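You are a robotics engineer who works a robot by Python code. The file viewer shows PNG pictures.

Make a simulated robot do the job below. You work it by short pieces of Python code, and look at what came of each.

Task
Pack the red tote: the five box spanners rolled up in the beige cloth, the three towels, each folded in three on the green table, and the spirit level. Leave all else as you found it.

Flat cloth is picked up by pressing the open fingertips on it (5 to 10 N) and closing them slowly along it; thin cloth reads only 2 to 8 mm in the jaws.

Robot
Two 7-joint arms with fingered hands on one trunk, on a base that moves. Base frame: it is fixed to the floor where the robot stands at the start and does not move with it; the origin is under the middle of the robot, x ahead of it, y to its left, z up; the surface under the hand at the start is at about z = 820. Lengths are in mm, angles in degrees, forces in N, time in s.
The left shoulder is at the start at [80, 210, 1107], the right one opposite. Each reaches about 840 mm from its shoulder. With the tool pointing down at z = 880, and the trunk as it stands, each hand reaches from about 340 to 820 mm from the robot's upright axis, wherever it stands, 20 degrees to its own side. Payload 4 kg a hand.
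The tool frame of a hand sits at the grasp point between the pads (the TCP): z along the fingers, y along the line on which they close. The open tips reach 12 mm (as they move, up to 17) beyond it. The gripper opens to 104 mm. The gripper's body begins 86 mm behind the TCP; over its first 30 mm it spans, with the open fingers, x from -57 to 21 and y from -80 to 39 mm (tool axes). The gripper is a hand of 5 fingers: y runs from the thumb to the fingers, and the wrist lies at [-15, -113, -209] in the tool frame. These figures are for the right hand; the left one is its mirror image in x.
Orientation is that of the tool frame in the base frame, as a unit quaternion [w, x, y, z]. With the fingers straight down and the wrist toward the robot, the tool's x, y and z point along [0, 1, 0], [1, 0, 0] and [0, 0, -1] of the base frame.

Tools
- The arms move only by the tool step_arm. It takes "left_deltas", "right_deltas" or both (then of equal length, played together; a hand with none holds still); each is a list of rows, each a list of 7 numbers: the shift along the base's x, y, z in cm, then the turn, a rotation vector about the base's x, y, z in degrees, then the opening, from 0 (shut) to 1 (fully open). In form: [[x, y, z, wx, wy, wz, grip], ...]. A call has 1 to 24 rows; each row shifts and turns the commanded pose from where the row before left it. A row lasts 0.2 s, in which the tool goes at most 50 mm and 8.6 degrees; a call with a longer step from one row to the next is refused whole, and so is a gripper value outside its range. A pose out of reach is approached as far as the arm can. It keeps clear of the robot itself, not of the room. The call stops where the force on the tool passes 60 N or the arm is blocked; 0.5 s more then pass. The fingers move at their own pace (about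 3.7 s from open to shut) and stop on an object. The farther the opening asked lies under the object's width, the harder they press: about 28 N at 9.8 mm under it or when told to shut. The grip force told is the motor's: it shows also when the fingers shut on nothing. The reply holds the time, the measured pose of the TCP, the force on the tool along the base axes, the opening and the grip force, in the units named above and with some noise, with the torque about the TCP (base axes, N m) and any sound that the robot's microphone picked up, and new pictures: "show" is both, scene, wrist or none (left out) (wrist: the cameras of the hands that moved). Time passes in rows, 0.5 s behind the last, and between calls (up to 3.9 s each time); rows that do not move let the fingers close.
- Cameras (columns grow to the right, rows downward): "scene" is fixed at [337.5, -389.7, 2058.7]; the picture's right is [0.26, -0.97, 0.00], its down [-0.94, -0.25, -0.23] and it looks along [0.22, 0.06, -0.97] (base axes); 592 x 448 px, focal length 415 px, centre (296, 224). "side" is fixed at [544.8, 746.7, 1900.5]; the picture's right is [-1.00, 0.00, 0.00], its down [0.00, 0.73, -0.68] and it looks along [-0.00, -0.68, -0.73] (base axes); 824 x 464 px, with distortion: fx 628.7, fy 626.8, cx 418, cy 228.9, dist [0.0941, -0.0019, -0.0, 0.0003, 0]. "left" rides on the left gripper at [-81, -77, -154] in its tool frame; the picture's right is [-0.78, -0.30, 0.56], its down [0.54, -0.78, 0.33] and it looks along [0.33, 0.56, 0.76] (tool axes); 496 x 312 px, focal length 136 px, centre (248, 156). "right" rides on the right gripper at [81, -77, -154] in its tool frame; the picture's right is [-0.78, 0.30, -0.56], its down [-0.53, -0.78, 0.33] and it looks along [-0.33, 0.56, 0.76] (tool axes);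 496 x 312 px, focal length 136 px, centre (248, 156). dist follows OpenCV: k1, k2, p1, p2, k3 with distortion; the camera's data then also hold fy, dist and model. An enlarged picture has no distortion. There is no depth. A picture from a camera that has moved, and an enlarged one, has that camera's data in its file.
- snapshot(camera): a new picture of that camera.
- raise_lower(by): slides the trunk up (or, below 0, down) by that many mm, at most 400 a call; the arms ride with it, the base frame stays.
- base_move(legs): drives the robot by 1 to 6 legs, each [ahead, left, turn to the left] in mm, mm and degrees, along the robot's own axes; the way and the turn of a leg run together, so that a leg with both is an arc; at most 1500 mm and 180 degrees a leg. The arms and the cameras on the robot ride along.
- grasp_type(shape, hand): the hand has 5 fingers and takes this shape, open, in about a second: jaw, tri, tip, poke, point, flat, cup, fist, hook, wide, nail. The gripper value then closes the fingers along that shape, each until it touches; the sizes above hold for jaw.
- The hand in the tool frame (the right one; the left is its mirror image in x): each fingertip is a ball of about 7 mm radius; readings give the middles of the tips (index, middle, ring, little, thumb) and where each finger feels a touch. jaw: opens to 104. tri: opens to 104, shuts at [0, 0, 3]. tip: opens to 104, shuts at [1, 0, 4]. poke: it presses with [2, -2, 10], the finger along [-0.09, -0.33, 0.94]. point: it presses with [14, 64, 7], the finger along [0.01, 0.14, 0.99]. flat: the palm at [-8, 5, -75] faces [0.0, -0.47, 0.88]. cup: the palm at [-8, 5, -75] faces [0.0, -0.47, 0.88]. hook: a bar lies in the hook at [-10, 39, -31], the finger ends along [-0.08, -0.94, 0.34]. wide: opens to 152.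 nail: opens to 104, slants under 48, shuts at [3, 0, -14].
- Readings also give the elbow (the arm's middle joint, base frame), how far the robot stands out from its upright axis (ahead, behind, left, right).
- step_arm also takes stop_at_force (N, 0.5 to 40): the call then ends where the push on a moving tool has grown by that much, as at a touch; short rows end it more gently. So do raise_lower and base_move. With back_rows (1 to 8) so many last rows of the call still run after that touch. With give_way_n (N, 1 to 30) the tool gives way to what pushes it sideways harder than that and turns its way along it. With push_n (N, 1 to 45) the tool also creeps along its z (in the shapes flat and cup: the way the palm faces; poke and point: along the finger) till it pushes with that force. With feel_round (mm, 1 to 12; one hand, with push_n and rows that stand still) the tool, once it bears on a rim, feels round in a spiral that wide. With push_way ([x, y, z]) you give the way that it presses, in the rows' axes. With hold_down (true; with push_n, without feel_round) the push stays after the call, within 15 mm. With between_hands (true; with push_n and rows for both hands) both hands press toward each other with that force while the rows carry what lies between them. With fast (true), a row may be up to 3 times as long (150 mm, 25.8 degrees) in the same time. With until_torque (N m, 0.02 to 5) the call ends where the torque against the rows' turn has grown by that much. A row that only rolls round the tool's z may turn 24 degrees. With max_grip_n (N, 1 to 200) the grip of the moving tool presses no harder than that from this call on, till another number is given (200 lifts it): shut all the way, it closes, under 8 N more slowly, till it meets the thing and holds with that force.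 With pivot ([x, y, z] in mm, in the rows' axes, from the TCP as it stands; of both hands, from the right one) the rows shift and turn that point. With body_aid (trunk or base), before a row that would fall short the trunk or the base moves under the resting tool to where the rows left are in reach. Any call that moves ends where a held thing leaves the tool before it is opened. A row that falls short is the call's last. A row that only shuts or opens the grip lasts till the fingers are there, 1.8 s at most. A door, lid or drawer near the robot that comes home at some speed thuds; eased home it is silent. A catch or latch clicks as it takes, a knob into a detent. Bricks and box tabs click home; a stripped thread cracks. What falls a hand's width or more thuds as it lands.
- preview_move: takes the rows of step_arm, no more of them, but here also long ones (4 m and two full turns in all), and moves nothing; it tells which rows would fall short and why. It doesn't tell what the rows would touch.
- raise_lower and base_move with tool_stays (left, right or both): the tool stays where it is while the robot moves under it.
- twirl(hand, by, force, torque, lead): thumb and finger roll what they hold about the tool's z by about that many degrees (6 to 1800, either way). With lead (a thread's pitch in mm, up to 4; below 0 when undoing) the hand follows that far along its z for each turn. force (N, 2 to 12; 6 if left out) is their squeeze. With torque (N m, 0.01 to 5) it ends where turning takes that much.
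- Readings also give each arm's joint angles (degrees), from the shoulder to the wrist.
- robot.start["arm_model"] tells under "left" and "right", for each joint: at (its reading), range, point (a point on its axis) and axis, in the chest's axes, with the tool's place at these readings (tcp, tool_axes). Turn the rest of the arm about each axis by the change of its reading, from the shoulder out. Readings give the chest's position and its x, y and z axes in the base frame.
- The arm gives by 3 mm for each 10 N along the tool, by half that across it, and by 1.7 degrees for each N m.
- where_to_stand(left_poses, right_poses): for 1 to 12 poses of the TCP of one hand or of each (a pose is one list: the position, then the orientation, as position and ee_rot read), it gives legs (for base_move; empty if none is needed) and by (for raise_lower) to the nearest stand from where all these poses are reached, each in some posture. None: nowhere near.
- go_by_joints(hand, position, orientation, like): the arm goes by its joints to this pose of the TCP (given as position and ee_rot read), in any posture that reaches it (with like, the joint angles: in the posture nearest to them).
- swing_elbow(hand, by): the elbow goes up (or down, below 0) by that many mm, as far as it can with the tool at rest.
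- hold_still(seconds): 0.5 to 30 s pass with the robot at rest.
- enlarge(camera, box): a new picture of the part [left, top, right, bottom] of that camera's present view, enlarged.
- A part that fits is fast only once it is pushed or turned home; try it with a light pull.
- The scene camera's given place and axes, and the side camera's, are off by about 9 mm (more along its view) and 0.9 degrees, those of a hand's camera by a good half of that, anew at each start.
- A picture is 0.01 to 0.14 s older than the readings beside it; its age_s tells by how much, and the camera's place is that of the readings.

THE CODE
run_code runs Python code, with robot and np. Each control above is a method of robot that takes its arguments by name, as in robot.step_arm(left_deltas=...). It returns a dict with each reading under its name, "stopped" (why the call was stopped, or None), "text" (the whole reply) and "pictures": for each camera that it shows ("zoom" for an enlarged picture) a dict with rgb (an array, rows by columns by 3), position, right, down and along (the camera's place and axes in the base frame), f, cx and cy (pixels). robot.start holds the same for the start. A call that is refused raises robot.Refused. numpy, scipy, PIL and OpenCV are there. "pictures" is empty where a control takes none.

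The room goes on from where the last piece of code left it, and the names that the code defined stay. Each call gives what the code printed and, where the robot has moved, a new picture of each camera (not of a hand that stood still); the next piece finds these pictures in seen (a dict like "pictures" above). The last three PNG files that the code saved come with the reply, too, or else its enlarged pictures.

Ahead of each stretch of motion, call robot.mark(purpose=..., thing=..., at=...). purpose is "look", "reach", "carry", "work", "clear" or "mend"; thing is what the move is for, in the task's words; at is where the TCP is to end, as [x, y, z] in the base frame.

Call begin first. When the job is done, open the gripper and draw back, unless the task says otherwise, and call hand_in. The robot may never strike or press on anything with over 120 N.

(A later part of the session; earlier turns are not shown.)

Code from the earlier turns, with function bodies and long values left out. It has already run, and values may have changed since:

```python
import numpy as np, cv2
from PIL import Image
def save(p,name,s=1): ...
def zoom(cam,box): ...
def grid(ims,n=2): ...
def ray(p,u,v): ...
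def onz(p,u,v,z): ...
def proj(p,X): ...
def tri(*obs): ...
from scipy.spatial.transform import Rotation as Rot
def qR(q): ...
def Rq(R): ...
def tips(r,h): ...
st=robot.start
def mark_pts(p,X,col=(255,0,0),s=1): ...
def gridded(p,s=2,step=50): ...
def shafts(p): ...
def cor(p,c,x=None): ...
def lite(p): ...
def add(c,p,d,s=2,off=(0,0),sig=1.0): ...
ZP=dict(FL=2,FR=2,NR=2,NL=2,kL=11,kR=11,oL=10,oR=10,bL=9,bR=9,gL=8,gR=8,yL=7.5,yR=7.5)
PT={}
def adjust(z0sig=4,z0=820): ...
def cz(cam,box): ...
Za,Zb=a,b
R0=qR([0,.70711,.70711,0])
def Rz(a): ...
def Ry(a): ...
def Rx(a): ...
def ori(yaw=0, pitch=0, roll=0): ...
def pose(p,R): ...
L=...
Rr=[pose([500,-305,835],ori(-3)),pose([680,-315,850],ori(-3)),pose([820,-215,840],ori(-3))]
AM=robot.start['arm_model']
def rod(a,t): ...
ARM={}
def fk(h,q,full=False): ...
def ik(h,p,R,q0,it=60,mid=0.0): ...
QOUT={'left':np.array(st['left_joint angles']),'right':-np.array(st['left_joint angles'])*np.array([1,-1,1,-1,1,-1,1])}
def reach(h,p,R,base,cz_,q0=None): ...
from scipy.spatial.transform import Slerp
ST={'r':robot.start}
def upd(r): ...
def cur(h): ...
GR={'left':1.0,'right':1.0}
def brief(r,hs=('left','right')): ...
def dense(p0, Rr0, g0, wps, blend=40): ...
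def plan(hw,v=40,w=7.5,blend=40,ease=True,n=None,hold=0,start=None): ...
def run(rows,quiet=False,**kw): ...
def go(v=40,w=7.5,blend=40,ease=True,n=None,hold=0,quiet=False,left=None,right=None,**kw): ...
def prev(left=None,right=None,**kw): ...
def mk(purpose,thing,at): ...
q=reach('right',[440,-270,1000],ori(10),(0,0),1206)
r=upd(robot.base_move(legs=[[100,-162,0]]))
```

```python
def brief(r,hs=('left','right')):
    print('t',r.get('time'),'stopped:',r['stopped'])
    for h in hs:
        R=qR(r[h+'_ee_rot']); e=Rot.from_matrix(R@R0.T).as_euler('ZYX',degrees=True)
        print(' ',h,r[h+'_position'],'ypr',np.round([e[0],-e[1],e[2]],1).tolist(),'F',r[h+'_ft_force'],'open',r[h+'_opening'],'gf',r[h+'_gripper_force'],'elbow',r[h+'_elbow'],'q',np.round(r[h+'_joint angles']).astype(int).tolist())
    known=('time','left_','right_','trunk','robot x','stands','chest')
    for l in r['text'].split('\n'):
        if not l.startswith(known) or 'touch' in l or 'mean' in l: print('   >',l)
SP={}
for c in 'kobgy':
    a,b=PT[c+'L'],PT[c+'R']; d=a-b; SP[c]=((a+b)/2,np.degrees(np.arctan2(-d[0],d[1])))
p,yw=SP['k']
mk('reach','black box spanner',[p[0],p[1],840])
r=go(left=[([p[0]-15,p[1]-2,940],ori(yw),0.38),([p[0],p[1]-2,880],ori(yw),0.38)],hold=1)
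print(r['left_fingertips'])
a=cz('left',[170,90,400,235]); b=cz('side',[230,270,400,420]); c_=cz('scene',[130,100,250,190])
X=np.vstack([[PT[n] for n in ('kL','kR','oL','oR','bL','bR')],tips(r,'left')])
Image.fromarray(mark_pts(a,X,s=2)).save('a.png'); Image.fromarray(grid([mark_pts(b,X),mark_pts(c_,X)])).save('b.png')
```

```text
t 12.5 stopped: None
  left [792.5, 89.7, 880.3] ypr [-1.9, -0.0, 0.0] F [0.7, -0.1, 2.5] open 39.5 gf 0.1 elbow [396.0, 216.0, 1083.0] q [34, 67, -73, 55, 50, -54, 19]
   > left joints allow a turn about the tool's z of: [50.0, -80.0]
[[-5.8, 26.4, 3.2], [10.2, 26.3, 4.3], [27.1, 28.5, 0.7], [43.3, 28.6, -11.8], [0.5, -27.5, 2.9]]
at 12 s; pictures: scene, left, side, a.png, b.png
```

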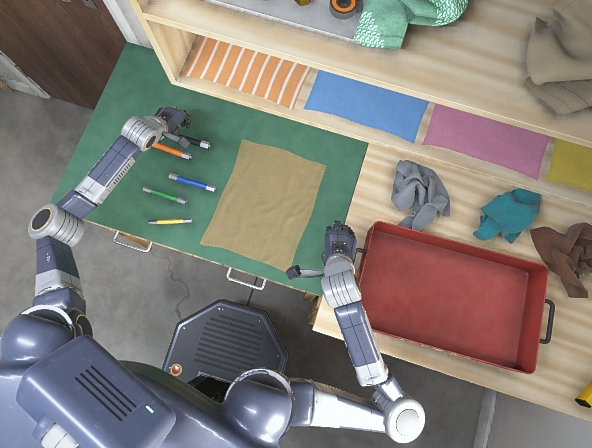

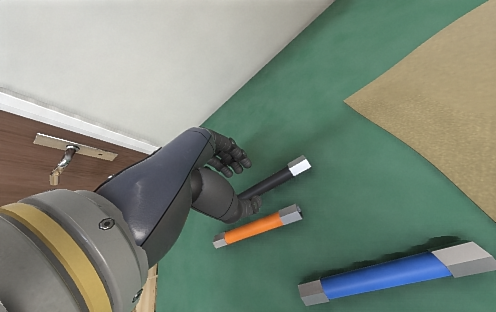

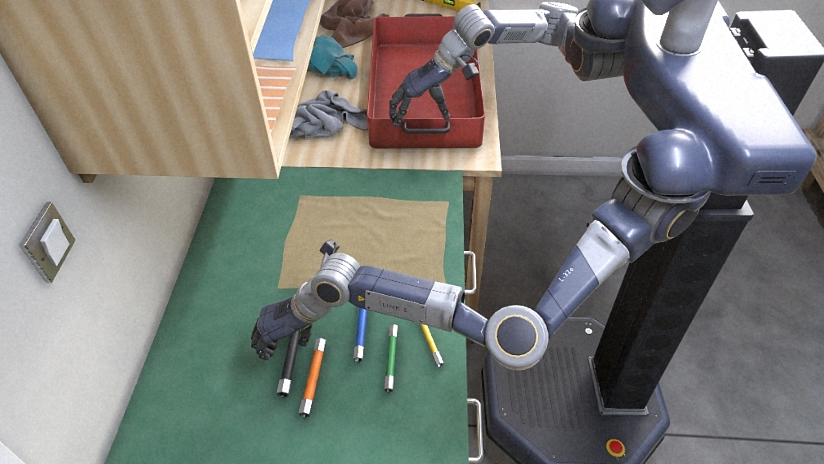

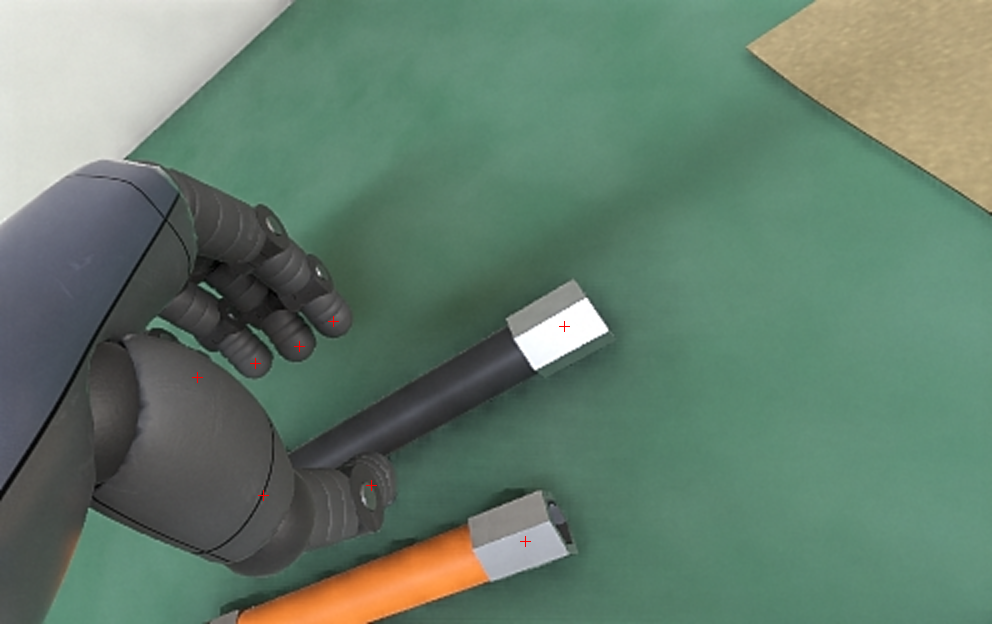

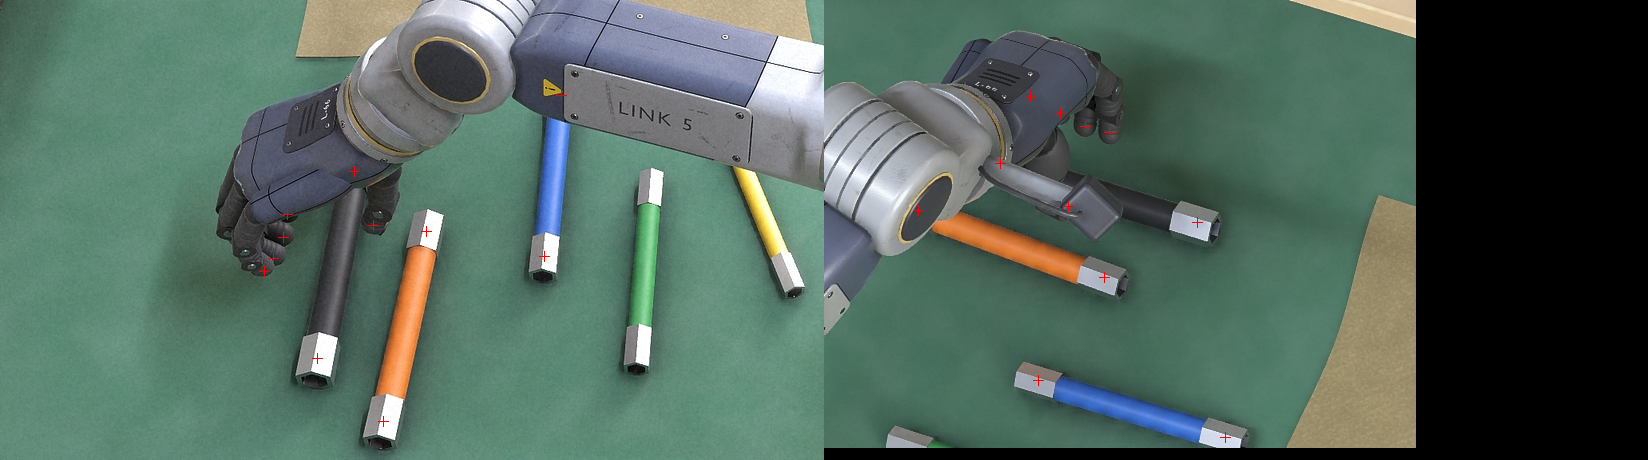

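```python
p,yw=SP['k']
r=go(left=[([p[0],p[1]-2,839.5],ori(yw),0.38)],v=18,stop_at_force=8)
if not r['stopped']:
    r=run({'left_deltas':[[0,0,0,0,0,0,0.0],[0,0,0,0,0,0,0.0]]},max_grip_n=14)
    print(r['text'])
```

```text
t 14.6 stopped: None
  left [794.3, 89.9, 839.4] ypr [-1.9, -0.0, 0.0] F [-0.5, 0.4, 2.0] open 39.5 gf 0.0 elbow [394.0, 205.0, 1066.0] q [32, 63, -73, 50, 48, -49, 18]
   > left joints allow a turn about the tool's z of: [50.0, -80.0]
t 16.4 stopped: None
  left [794.2, 90.2, 840.4] ypr [-1.9, -0.0, 0.0] F [-1.0, -0.2, 3.6] open 14.6 gf 4.7 elbow [394.0, 205.0, 1066.0] q [32, 63, -73, 50, 48, -49, 18]
   > left_mean force: [-0.75, 0.16, 2.62]
   > left_touch: [[-6.4, 7.8, 7.2], [11.7, 8.2, 6.3], [26.5, 4.4, 3.0], -, [-0.5, -13.0, 5.9]]
   > right_mean force: [1.64, 0.21, 0.28]
   > left joints allow a turn about the tool's z of: [50.0, -80.0]
time: 16.4
left_position: [794.2, 90.2, 840.4]
left_ee_rot: [0.0, 0.719, 0.695, 0.0]
left_ft_force: [-1.0, -0.2, 3.6]
left_mean force: [-0.75, 0.16, 2.62]
left_ft_torque: [0.02, 0.05, -0.1]
left_opening: 14.6
left_gripper_force: 4.7
left_shape: jaw
left_fingertips: [[-6.5, 12.9, 4.9], [11.2, 13.4, 4.0], [28.3, 10.0, 0.5], [43.5, 9.5, -12.0], [0.3, -17.7, 3.9]]
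left_touch: [[-6.4, 7.8, 7.2], [11.7, 8.2, 6.3], [26.5, 4.4, 3.0], -, [-0.5, -13.0, 5.9]]
left_joint angles: [32.3, 63.2, -72.9, 50.3, 48.3, -49.2, 17.8]
left_elbow: [394.0, 205.0, 1066.0]
right_position: [539.9, -433.0, 1000.1]
right_ee_rot: [0.0, 0.643, 0.765, 0.0]
right_ft_force: [1.7, 0.1, 0.1]
right_mean force: [1.64, 0.21, 0.28]
right_ft_torque: [0.0, 0.15, 0.15]
right_opening: 103.7
right_gripper_force: 0.0
right_shape: jaw
right_fingertips: [[5.8, 57.5, 2.7], [-11.4, 58.5, 3.4], [-27.6, 59.2, -0.1], [-43.6, 56.9, -19.2], [0.1, -59.3, 1.9]]
right_joint angles: [78.8, 71.4, -77.9, 120.1, 62.5, -76.1, 26.8]
right_elbow: [216.0, -654.0, 1107.0]
left joints allow a turn about the tool's z of: [50.0, -80.0]
trunk travel left (down, up): [-581.0, 259.0]
robot x, y, heading: [100.8, -162.3, -0.2]
stands out: [750.0, 270.0, 440.0, 570.0]
chest position: [103.0, -163.1, 1206.5]
chest axes: [[1.0, 0.0, -0.0024], [0.0, 1.0, 0.0004], [0.0024, -0.0004, 1.0]]
at 16 s; pictures: scene, left, side
```

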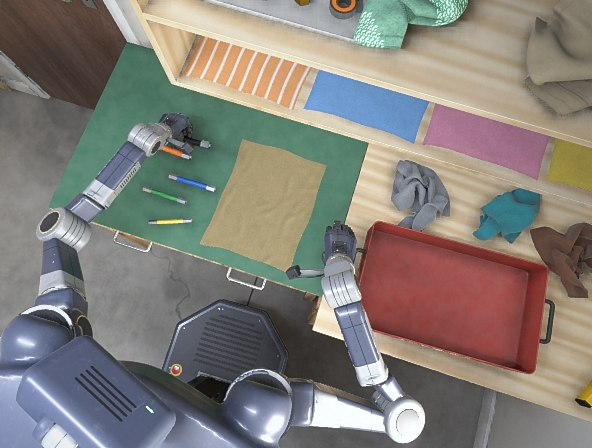

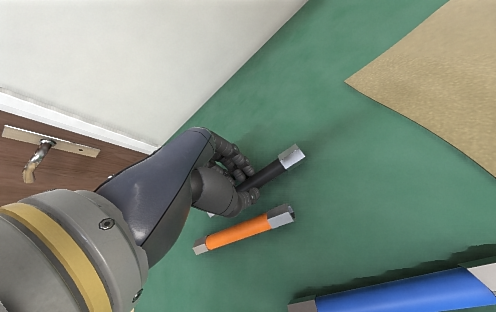

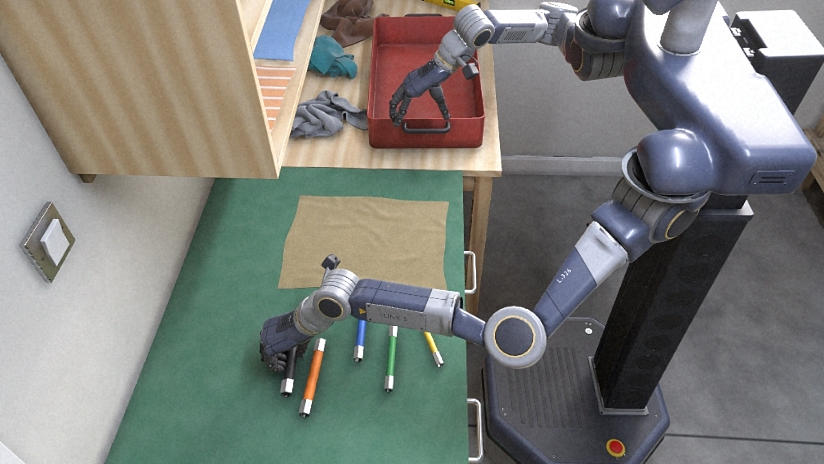

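```python
A1=a  # previous (corrected) zoom at z=880
a2r=zoom('left',[170,70,400,270]); a2=cor(a2r,'left')
X=np.vstack([[PT[n] for n in ('kL','kR','oL','oR','FL')],tips(ST['r'],'left')])
Image.fromarray(mark_pts(a2,X,s=3)).save('a.png')
b=cz('side',[235,300,345,410]); Image.fromarray(mark_pts(b,X,s=2)).save('b.png')
r=upd(robot.snapshot(camera='left')); print(r['text'][:300])
```

```text
taken
at 16 s; pictures: a.png, b.png
```

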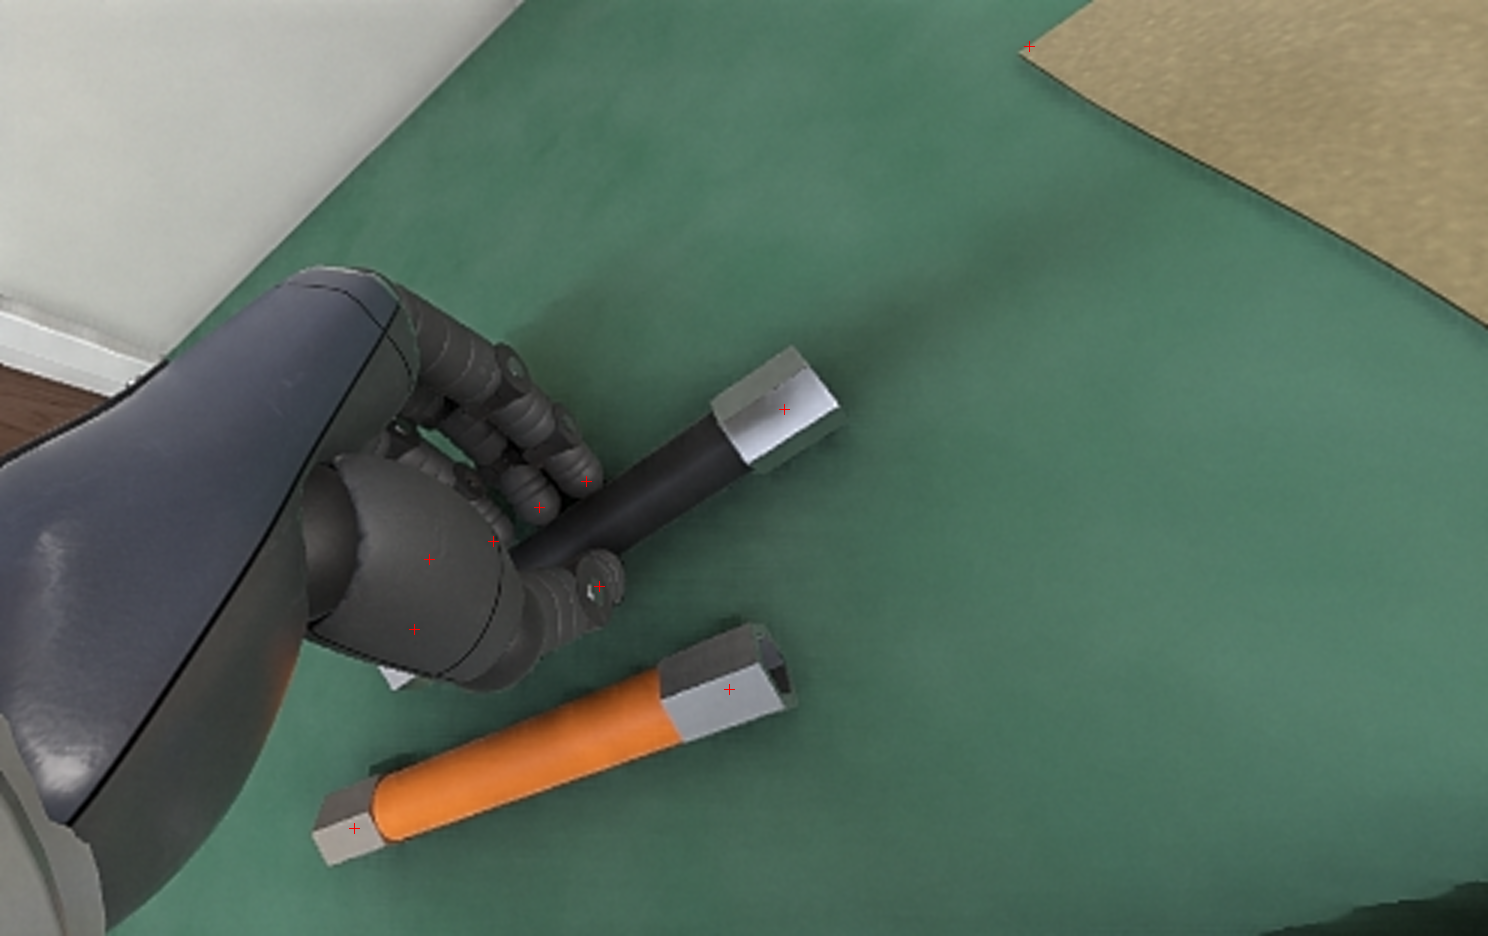

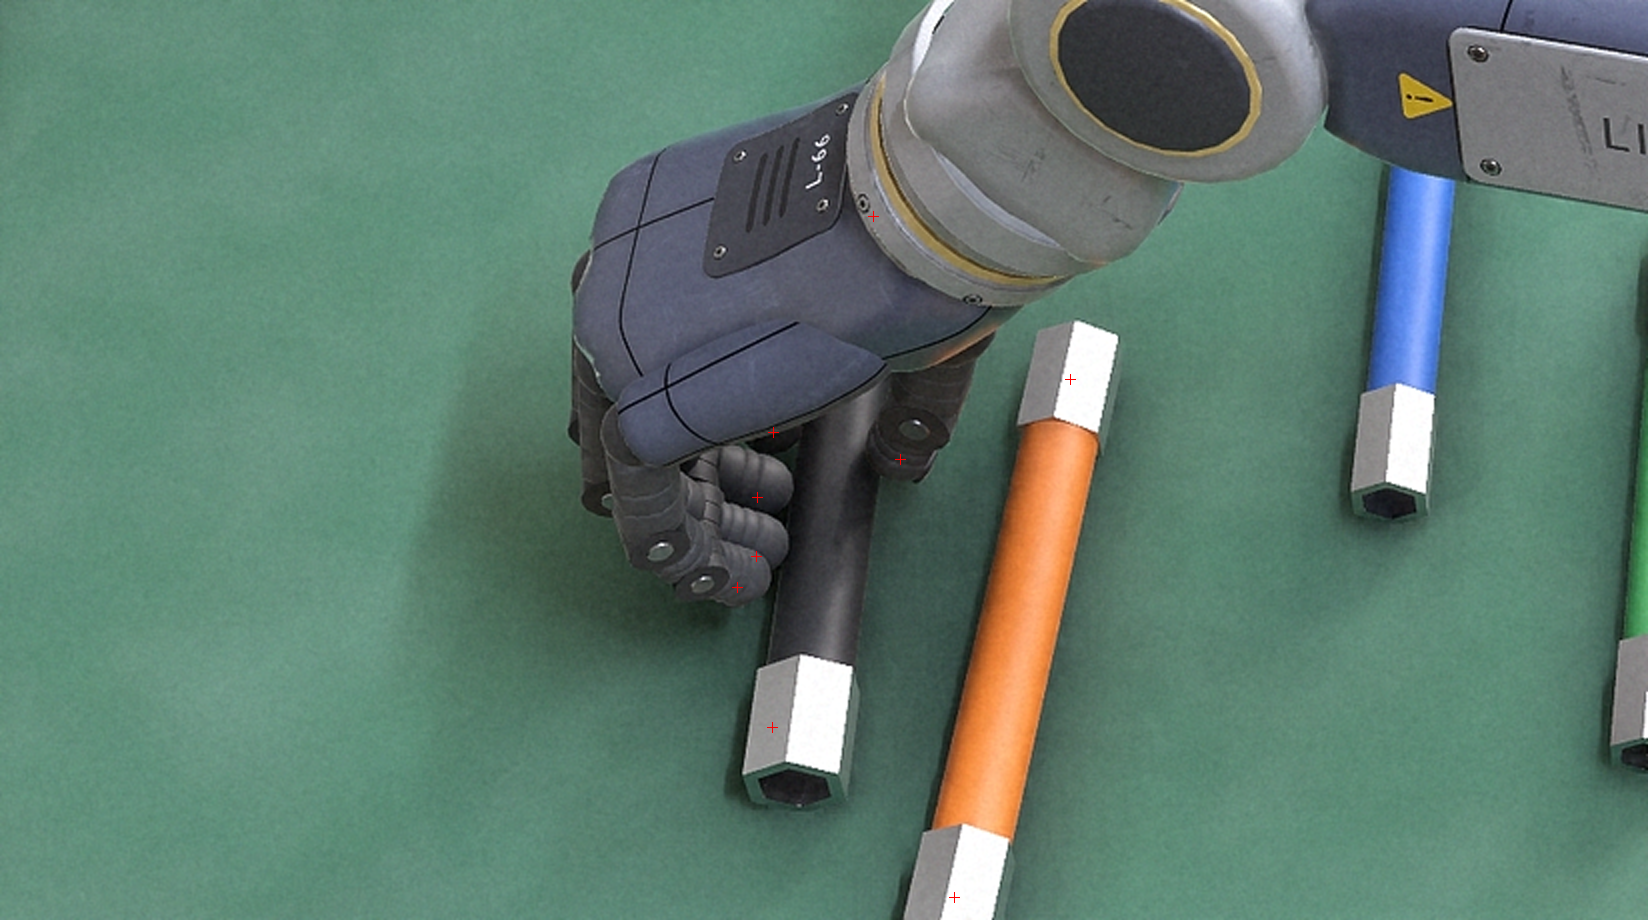

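```python
CY=-3.3; U=np.array([np.cos(np.radians(CY)),np.sin(np.radians(CY)),0]); V=np.array([-U[1],U[0],0]); C0=np.array([479.5,-196,0])
def cl(s,t,z): return C0+s*U+t*V+np.array([0,0,z])
p,_=cur('left'); tgt=cl(185+2,-2,842)
mk('carry','black box spanner',tgt)
Rk=ori(CY-2.5)
r=go(left=[(p+[0,-5,60],None),(cl(187,10,900),Rk),(cl(187,-2,852),Rk)],v=35,blend=45)
print(r['left_touch'],r['left_fingertips'])
if not r['stopped'] and r['left_opening']>10:
    r=go(left=[(cl(187,-2,840),Rk)],v=5,stop_at_force=5)
    a=cz('left',[170,70,400,270]); Image.fromarray(mark_pts(a,[cl(185,67,834),cl(185,-67,834)],s=2)).save('a.png')
```

```text
t 17.5 stopped: stopped in row 3 (left hand): the held thing left the tool; the commanded pose is now the measured one
  left [780.7, 56.3, 898.0] ypr [-2.3, -0.0, 0.2] F [-1.4, -2.2, 2.1] open 0.0 gf 6.6 elbow [399.0, 215.1, 1087.0] q [34, 68, -74, 62, 48, -58, 26]
   > left joints allow a turn about the tool's z of: [70.0, -90.0]
   > stopped in row 3 (left hand): the held thing left the tool; the commanded pose is now the measured one
Traceback (most recent call last):
  File "code15", line 8, in <module>
    print(r['left_touch'],r['left_fingertips'])
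          ~^^^^^^^^^^^^^^
KeyError: 'left_touch'
at 17 s; pictures: scene, left, side
```

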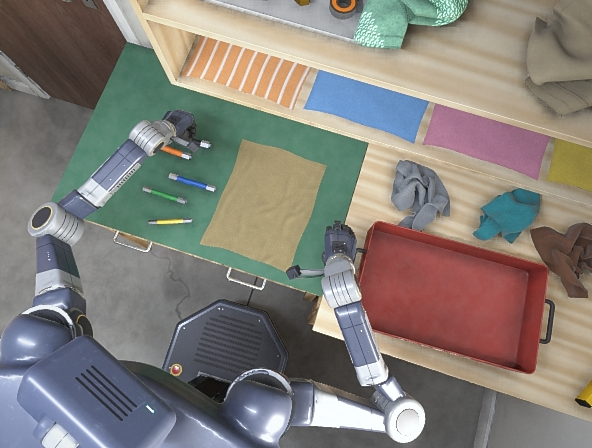

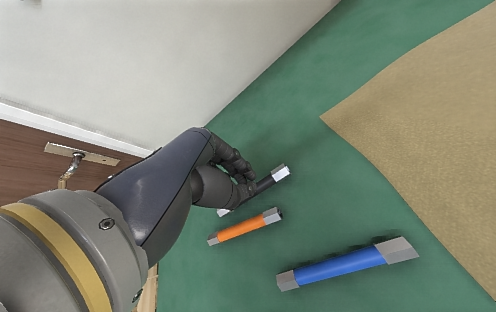

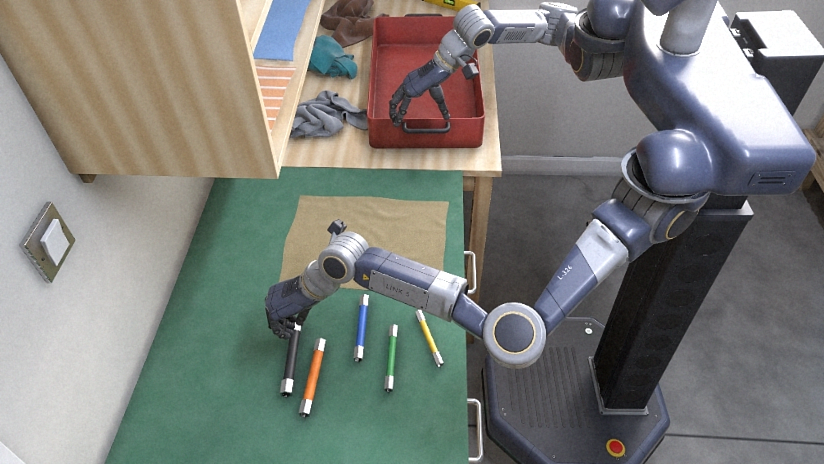

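```python
a=zoom('left',[170,90,430,300]); b=zoom('side',[240,300,420,430]); c_=zoom('scene',[135,110,235,200])
Image.fromarray(gridded(a,3)).save('a.png'); Image.fromarray(gridded(b)).save('b.png'); Image.fromarray(gridded(c_)).save('c.png')
```

```text
at 17 s; pictures: a.png, b.png, c.png
```

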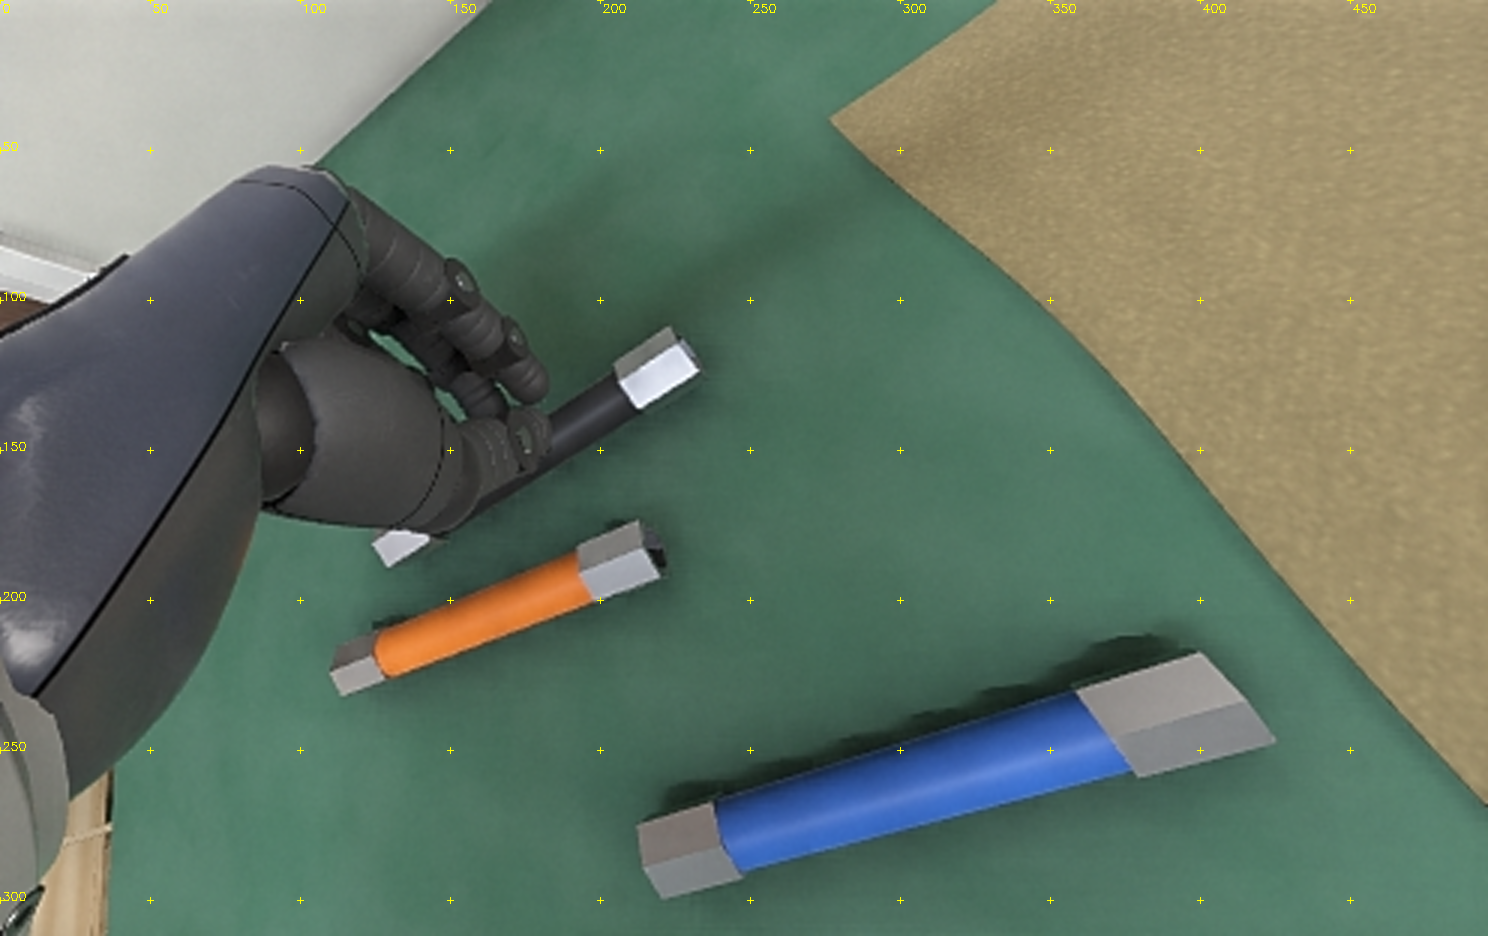

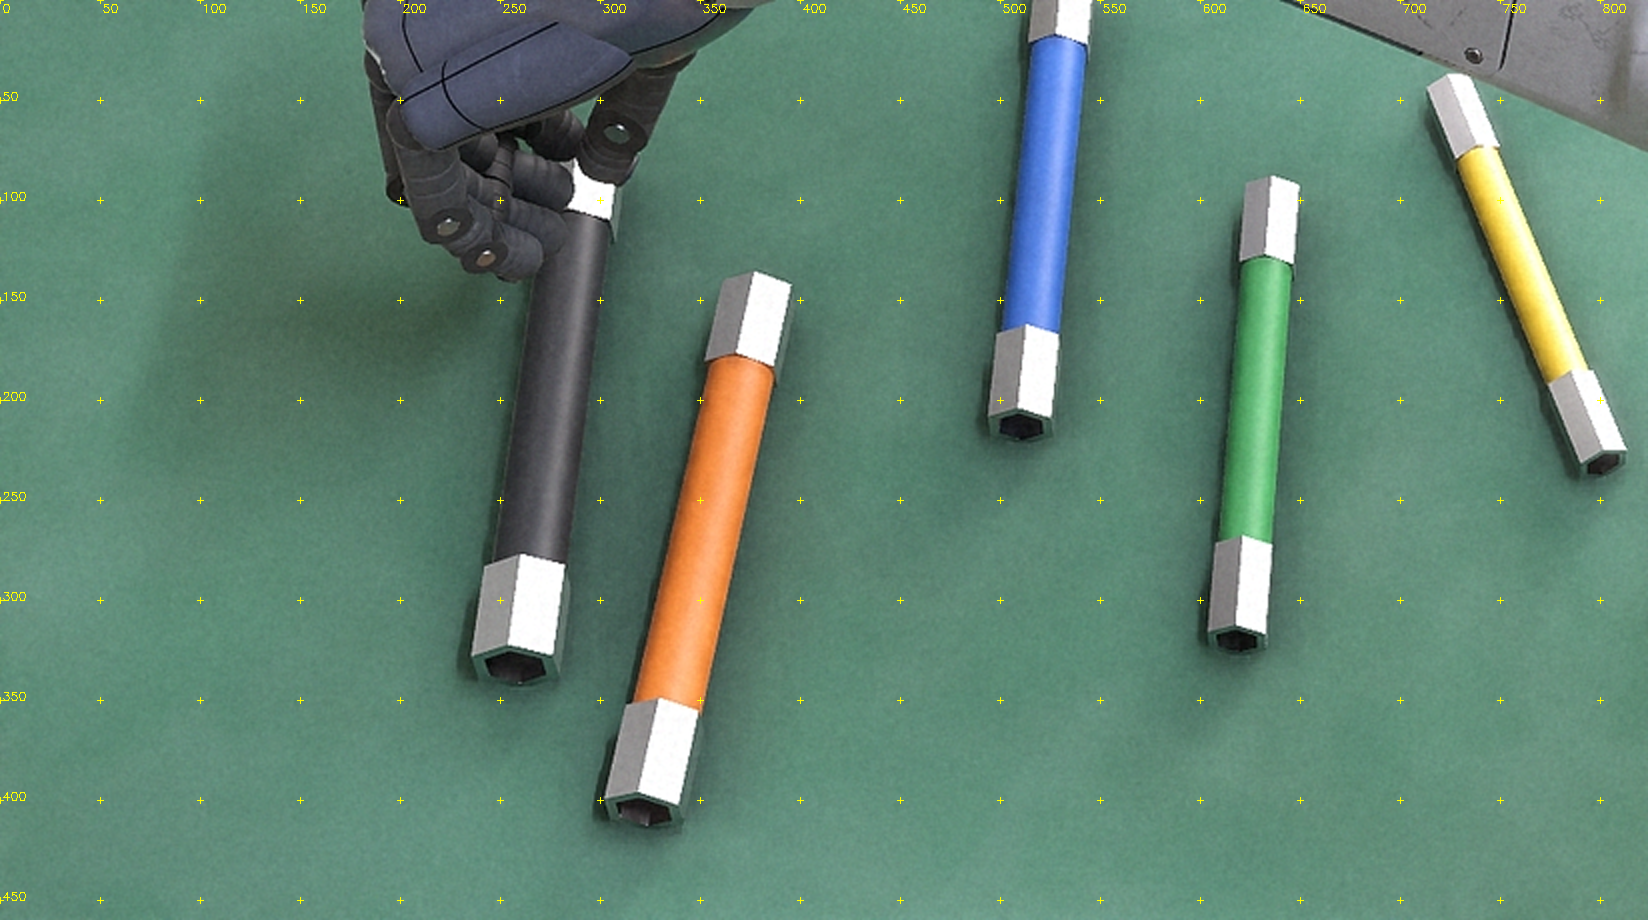

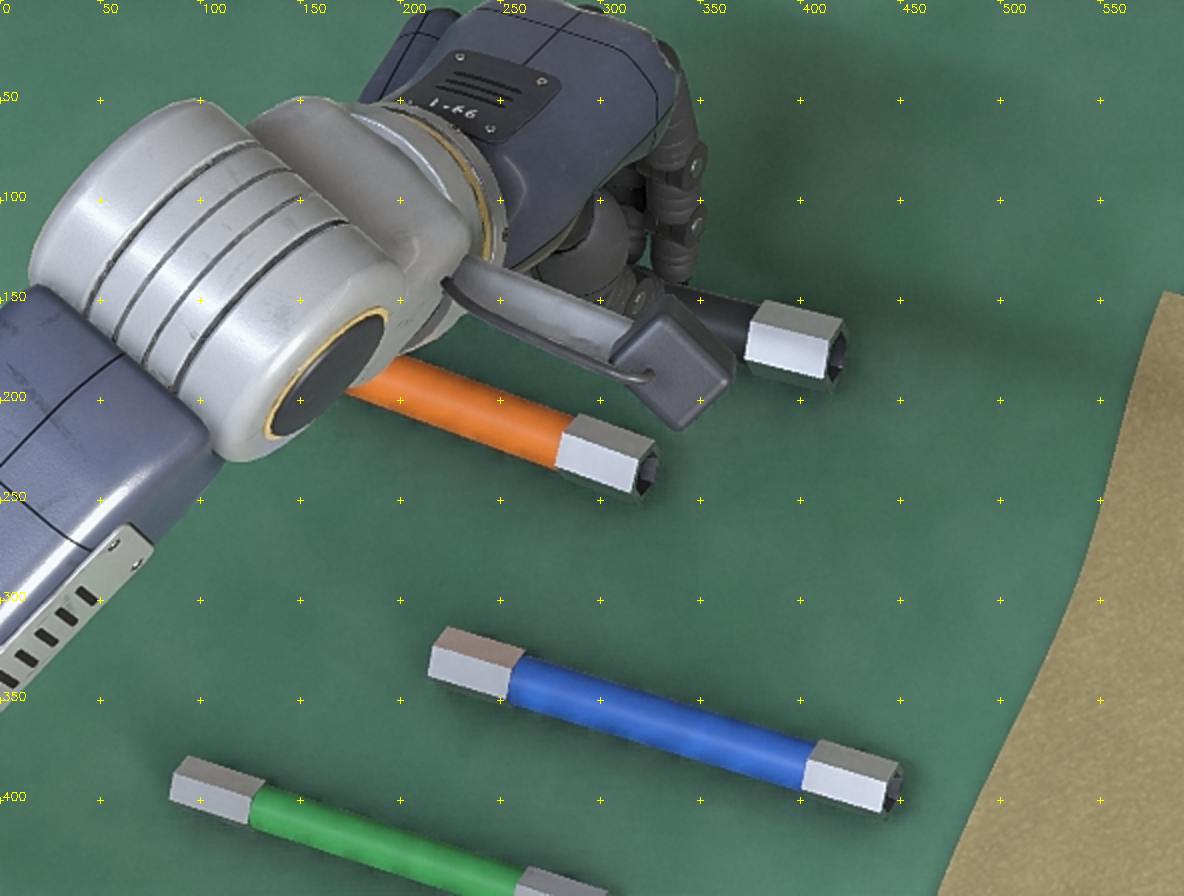

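```python
add('left',a,dict(FL=(829,119),oL=(358,662),oR=(620,561),bL=(690,848),bR=(1174,716),k2R=(660,368)),s=3,sig=0.7)
add('left',a2r,dict(FL=(1018,52),oL=(352,822),oR=(727,685)),s=3,sig=0.7)
add('side',b,dict(k2L=(520,617),k2R=(590,190),oL=(653,762),oR=(748,325),bL=(1024,381),gL=(1240,594),gR=(1270,225),yL=(1586,420),yR=(1463,118)),sig=2)
add('scene',c_,dict(k2R=(795,345),oR=(607,455),bL=(476,662),bR=(850,777),FL=(1163,291)),sig=2)
ZP.update(k2L=11,k2R=11)
adjust()
for c in ['k2']+list('obgy'):
    a_,b_=PT[c+'L'],PT[c+'R']; d=a_-b_; SP[c]=((a_+b_)/2,np.degrees(np.arctan2(-d[0],d[1]))); print(c,SP[c][0].round(1),round(SP[c][1],1))
for n in ('FL','FR','NL','NR'): print(n,PT[n].round(1))
```

```text
scene [-1.67  0.23  2.28  0.07  0.36 -0.91]
side [-2.47 -3.93  5.71 -0.17 -0.19 -0.06]
left [-1.26 -0.71  4.62 -0.31  0.16  0.05]
right [ 1.96  3.47 -1.47  0.28  0.05 -0.16]
table z 823.9 rms 0.66
big right FL [-0.8 -2.1]
big side t8 [ 2.3 -0.3]
big left t9 [-0.4 -2.9]
k2 [792.4  92.5 834.8] 0.4
o [746.6 135.4 834.6] -5.2
b [662.8  24.9 833. ] -1.7
g [600.9  93.7 832.2] -2.5
y [527.6  49.  831.4] 18.7
FL [847.9 -77.8 824.5]
FR [ 835.2 -360.5  825.6]
NL [486.9 -55.8 825.5]
NR [ 473.7 -338.9  825.4]
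at 17 s; pictures: none, as the robot has not moved
```

```python
p,yw=SP['k2']
mk('mend','black box spanner',[p[0],p[1]-4,834])
GR['left']=0.38
r=go(left=[([p[0]-2,p[1]-8,880],ori(yw),0.38),([p[0],p[1]-4,856],ori(yw),0.38)],v=9,blend=15,max_grip_n=200)
if r['left_opening']>33:
    r=go(left=[([p[0],p[1]-4,826],ori(yw),0.38)],v=4,ease=False,stop_at_force=5)
    print(r['left_fingertips'],r.get('left_touch'))
```

```text
t 19.5 stopped: None
  left [792.1, 88.9, 855.8] ypr [0.2, -0.2, 0.1] F [-1.0, -1.6, 1.0] open 39.4 gf 0.1 elbow [395.0, 209.0, 1072.0] q [33, 65, -73, 53, 47, -52, 22]
   > left joints allow a turn about the tool's z of: [50.0, -80.0]
t 21.7 stopped: stopped in row 8 (left hand): the force on the tool changed by as much as was asked; the commanded pose now lies on the row's line, as far along as the tool got
  left [792.6, 87.9, 832.2] ypr [0.4, -0.0, -0.2] F [0.5, -0.5, 2.8] open 39.4 gf 0.0 elbow [394.0, 205.0, 1065.0] q [32, 63, -75, 51, 46, -49, 23]
   > left joints allow a turn about the tool's z of: [50.0, -70.0]
   > stopped in row 8 (left hand): the force on the tool changed by as much as was asked; the commanded pose now lies on the row's line, as far along as the tool got
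[[-6.2, 26.3, 3.6], [12.1, 27.8, 4.3], [27.6, 26.2, 0.0], [43.2, 30.2, -11.8], [-0.2, -27.4, 3.3]] None
at 22 s; pictures: scene, left, side
```

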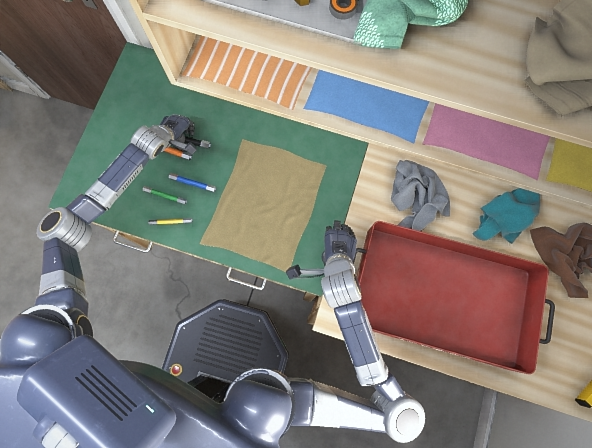

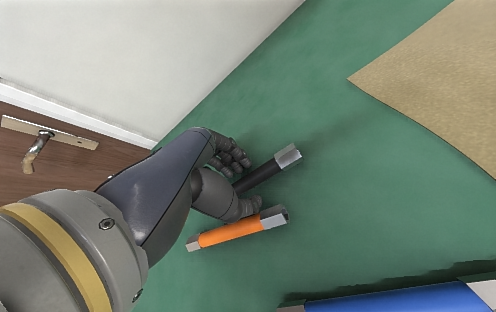

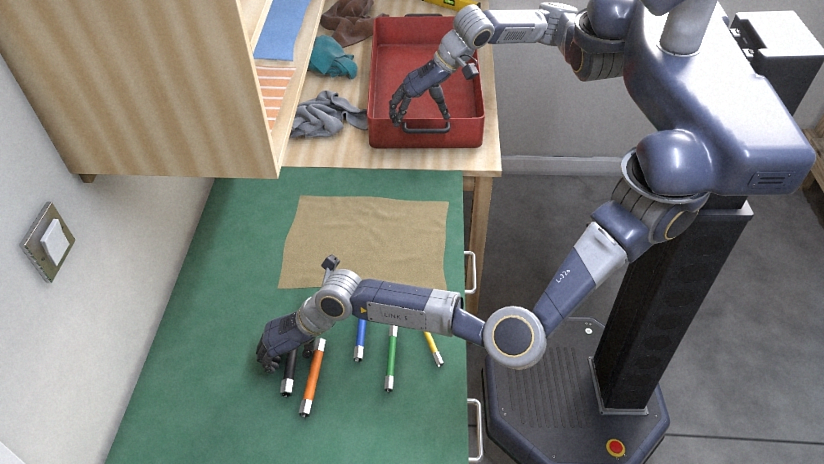

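```python
ZT=821.0
r=run({'left_deltas':[[0,0,0.05,0,0,0,0.0],[0,0,0,0,0,0,0.0],[0,0,0,0,0,0,0.0]]},max_grip_n=20)
print(r['left_fingertips'])
```

```text
t 23.6 stopped: None
  left [792.4, 88.1, 832.3] ypr [0.4, -0.0, -0.2] F [2.1, -1.8, 1.1] open 16.1 gf 19.6 elbow [394.0, 205.0, 1065.0] q [32, 63, -75, 51, 46, -49, 23]
   > left_mean force: [1.23, -2.55, 1.62]
   > left_touch: [[-7.8, 12.1, 2.2], [11.0, 9.5, 0.7], [27.0, 8.8, 1.7], -, [-1.3, -11.6, 0.6]]
   > right_mean force: [0.31, -0.84, -1.24]
   > left joints allow a turn about the tool's z of: [50.0, -70.0]
[[-5.9, 16.1, 3.7], [10.7, 14.3, 3.2], [28.1, 13.6, 0.1], [42.4, 12.1, -12.0], [-0.5, -15.5, 1.8]]
at 24 s; pictures: scene, left, side
```

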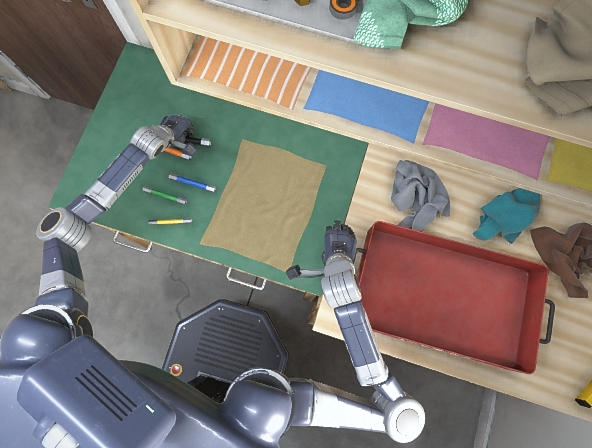

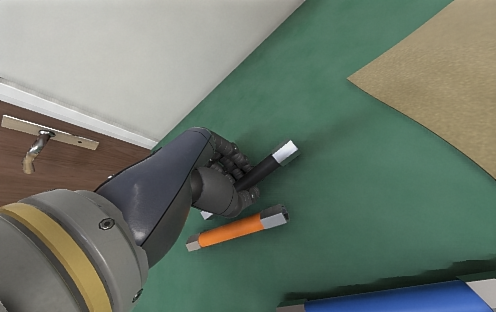

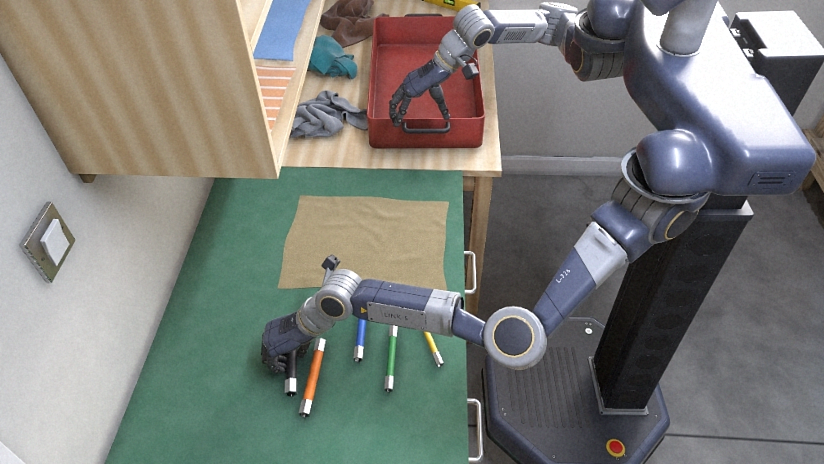

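```python
def snap(c): return cor(robot.snapshot(camera=c)['pictures'][c],c)
pl=snap('left'); ps=snap('side'); pc=snap('scene')
print(onz(pl,286,152,832),onz(ps,290.5,387,832),onz(pc,205.5,142.5,832))
A_=onz(ps,290.5,387,832); B_=onz(pl,286,152,832); d=A_-B_; sk=np.degrees(np.arctan2(-d[0],d[1]))-0.4; print('skew',sk,(A_+B_)/2)
sk=float(np.clip(sk,3,8))
p,_=cur('left'); tgt=cl(186,-4,835)
mk('carry','black box spanner',tgt)
Rk=ori(CY-sk)
r=go(left=[(p+[0,-5,65],None),(cl(186,10,895),Rk),(cl(186,-4,846),Rk)],v=35,blend=45)
if not r['stopped'] and r['left_opening']>10:
    r=go(left=[(cl(186,-4,835),Rk)],v=5,stop_at_force=6)
    a=cz('left',[170,70,400,270]); Image.fromarray(mark_pts(a,[cl(185,67,834),cl(185,-67,834)],s=2)).save('a.png')
```

```text
[801.15524097  25.99315288 832.        ] [785.93235737 157.77170266 832.        ] [800.9656939   28.63209778 832.        ]
skew 6.189524731756108 [793.54379917  91.88242777 832.        ]
t 26.7 stopped: None
  left [664.1, -211.8, 847.0] ypr [-9.3, -0.0, 0.3] F [1.3, -1.3, 2.2] open 4.8 gf 19.3 elbow [431.0, 97.0, 1048.0] q [7, 59, -80, 73, 26, -69, 60]
   > left_touch: [[-11.2, 18.5, -36.2], -, [26.5, 2.2, -4.3], [41.7, 3.0, -9.9], [1.6, -9.4, -24.0]]
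   > left joints allow a turn about the tool's z of: [110.0, -90.0]
at 27 s; pictures: scene, left, side
```

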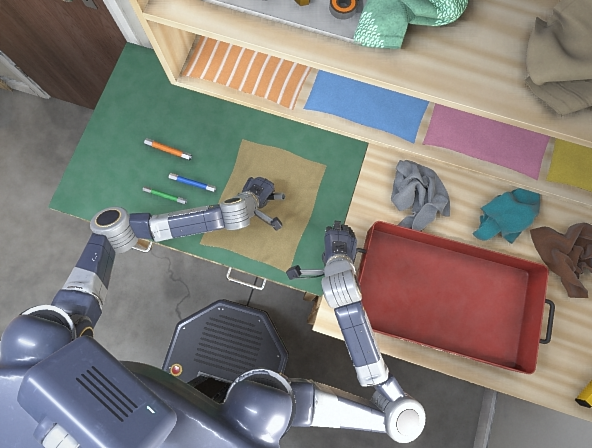

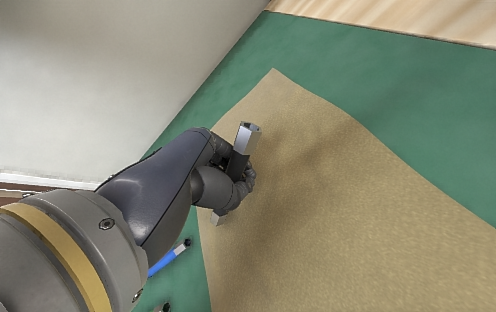

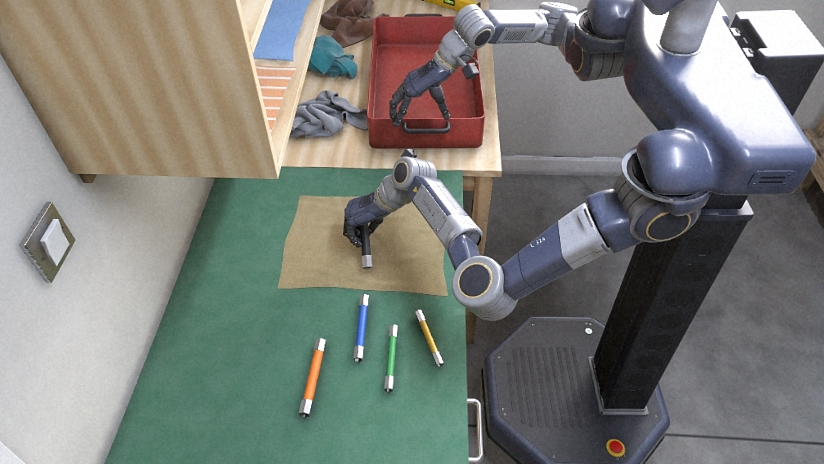

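```python
a=cz('left',[180,100,300,240]); b=cz('side',[320,200,420,290]); c_=cz('scene',[215,160,305,230])
Image.fromarray(gridded(a,3)).save('a.png'); Image.fromarray(gridded(b)).save('b.png'); Image.fromarray(gridded(c_)).save('c.png')
print(ST['r']['left_fingertips'])
```

```text
[[-6.1, 5.7, 3.1], [10.3, 2.8, 1.0], [26.4, 8.2, -0.6], [44.0, 5.3, -12.0], [-0.6, -1.5, -1.1]]
at 27 s; pictures: a.png, b.png, c.png
```

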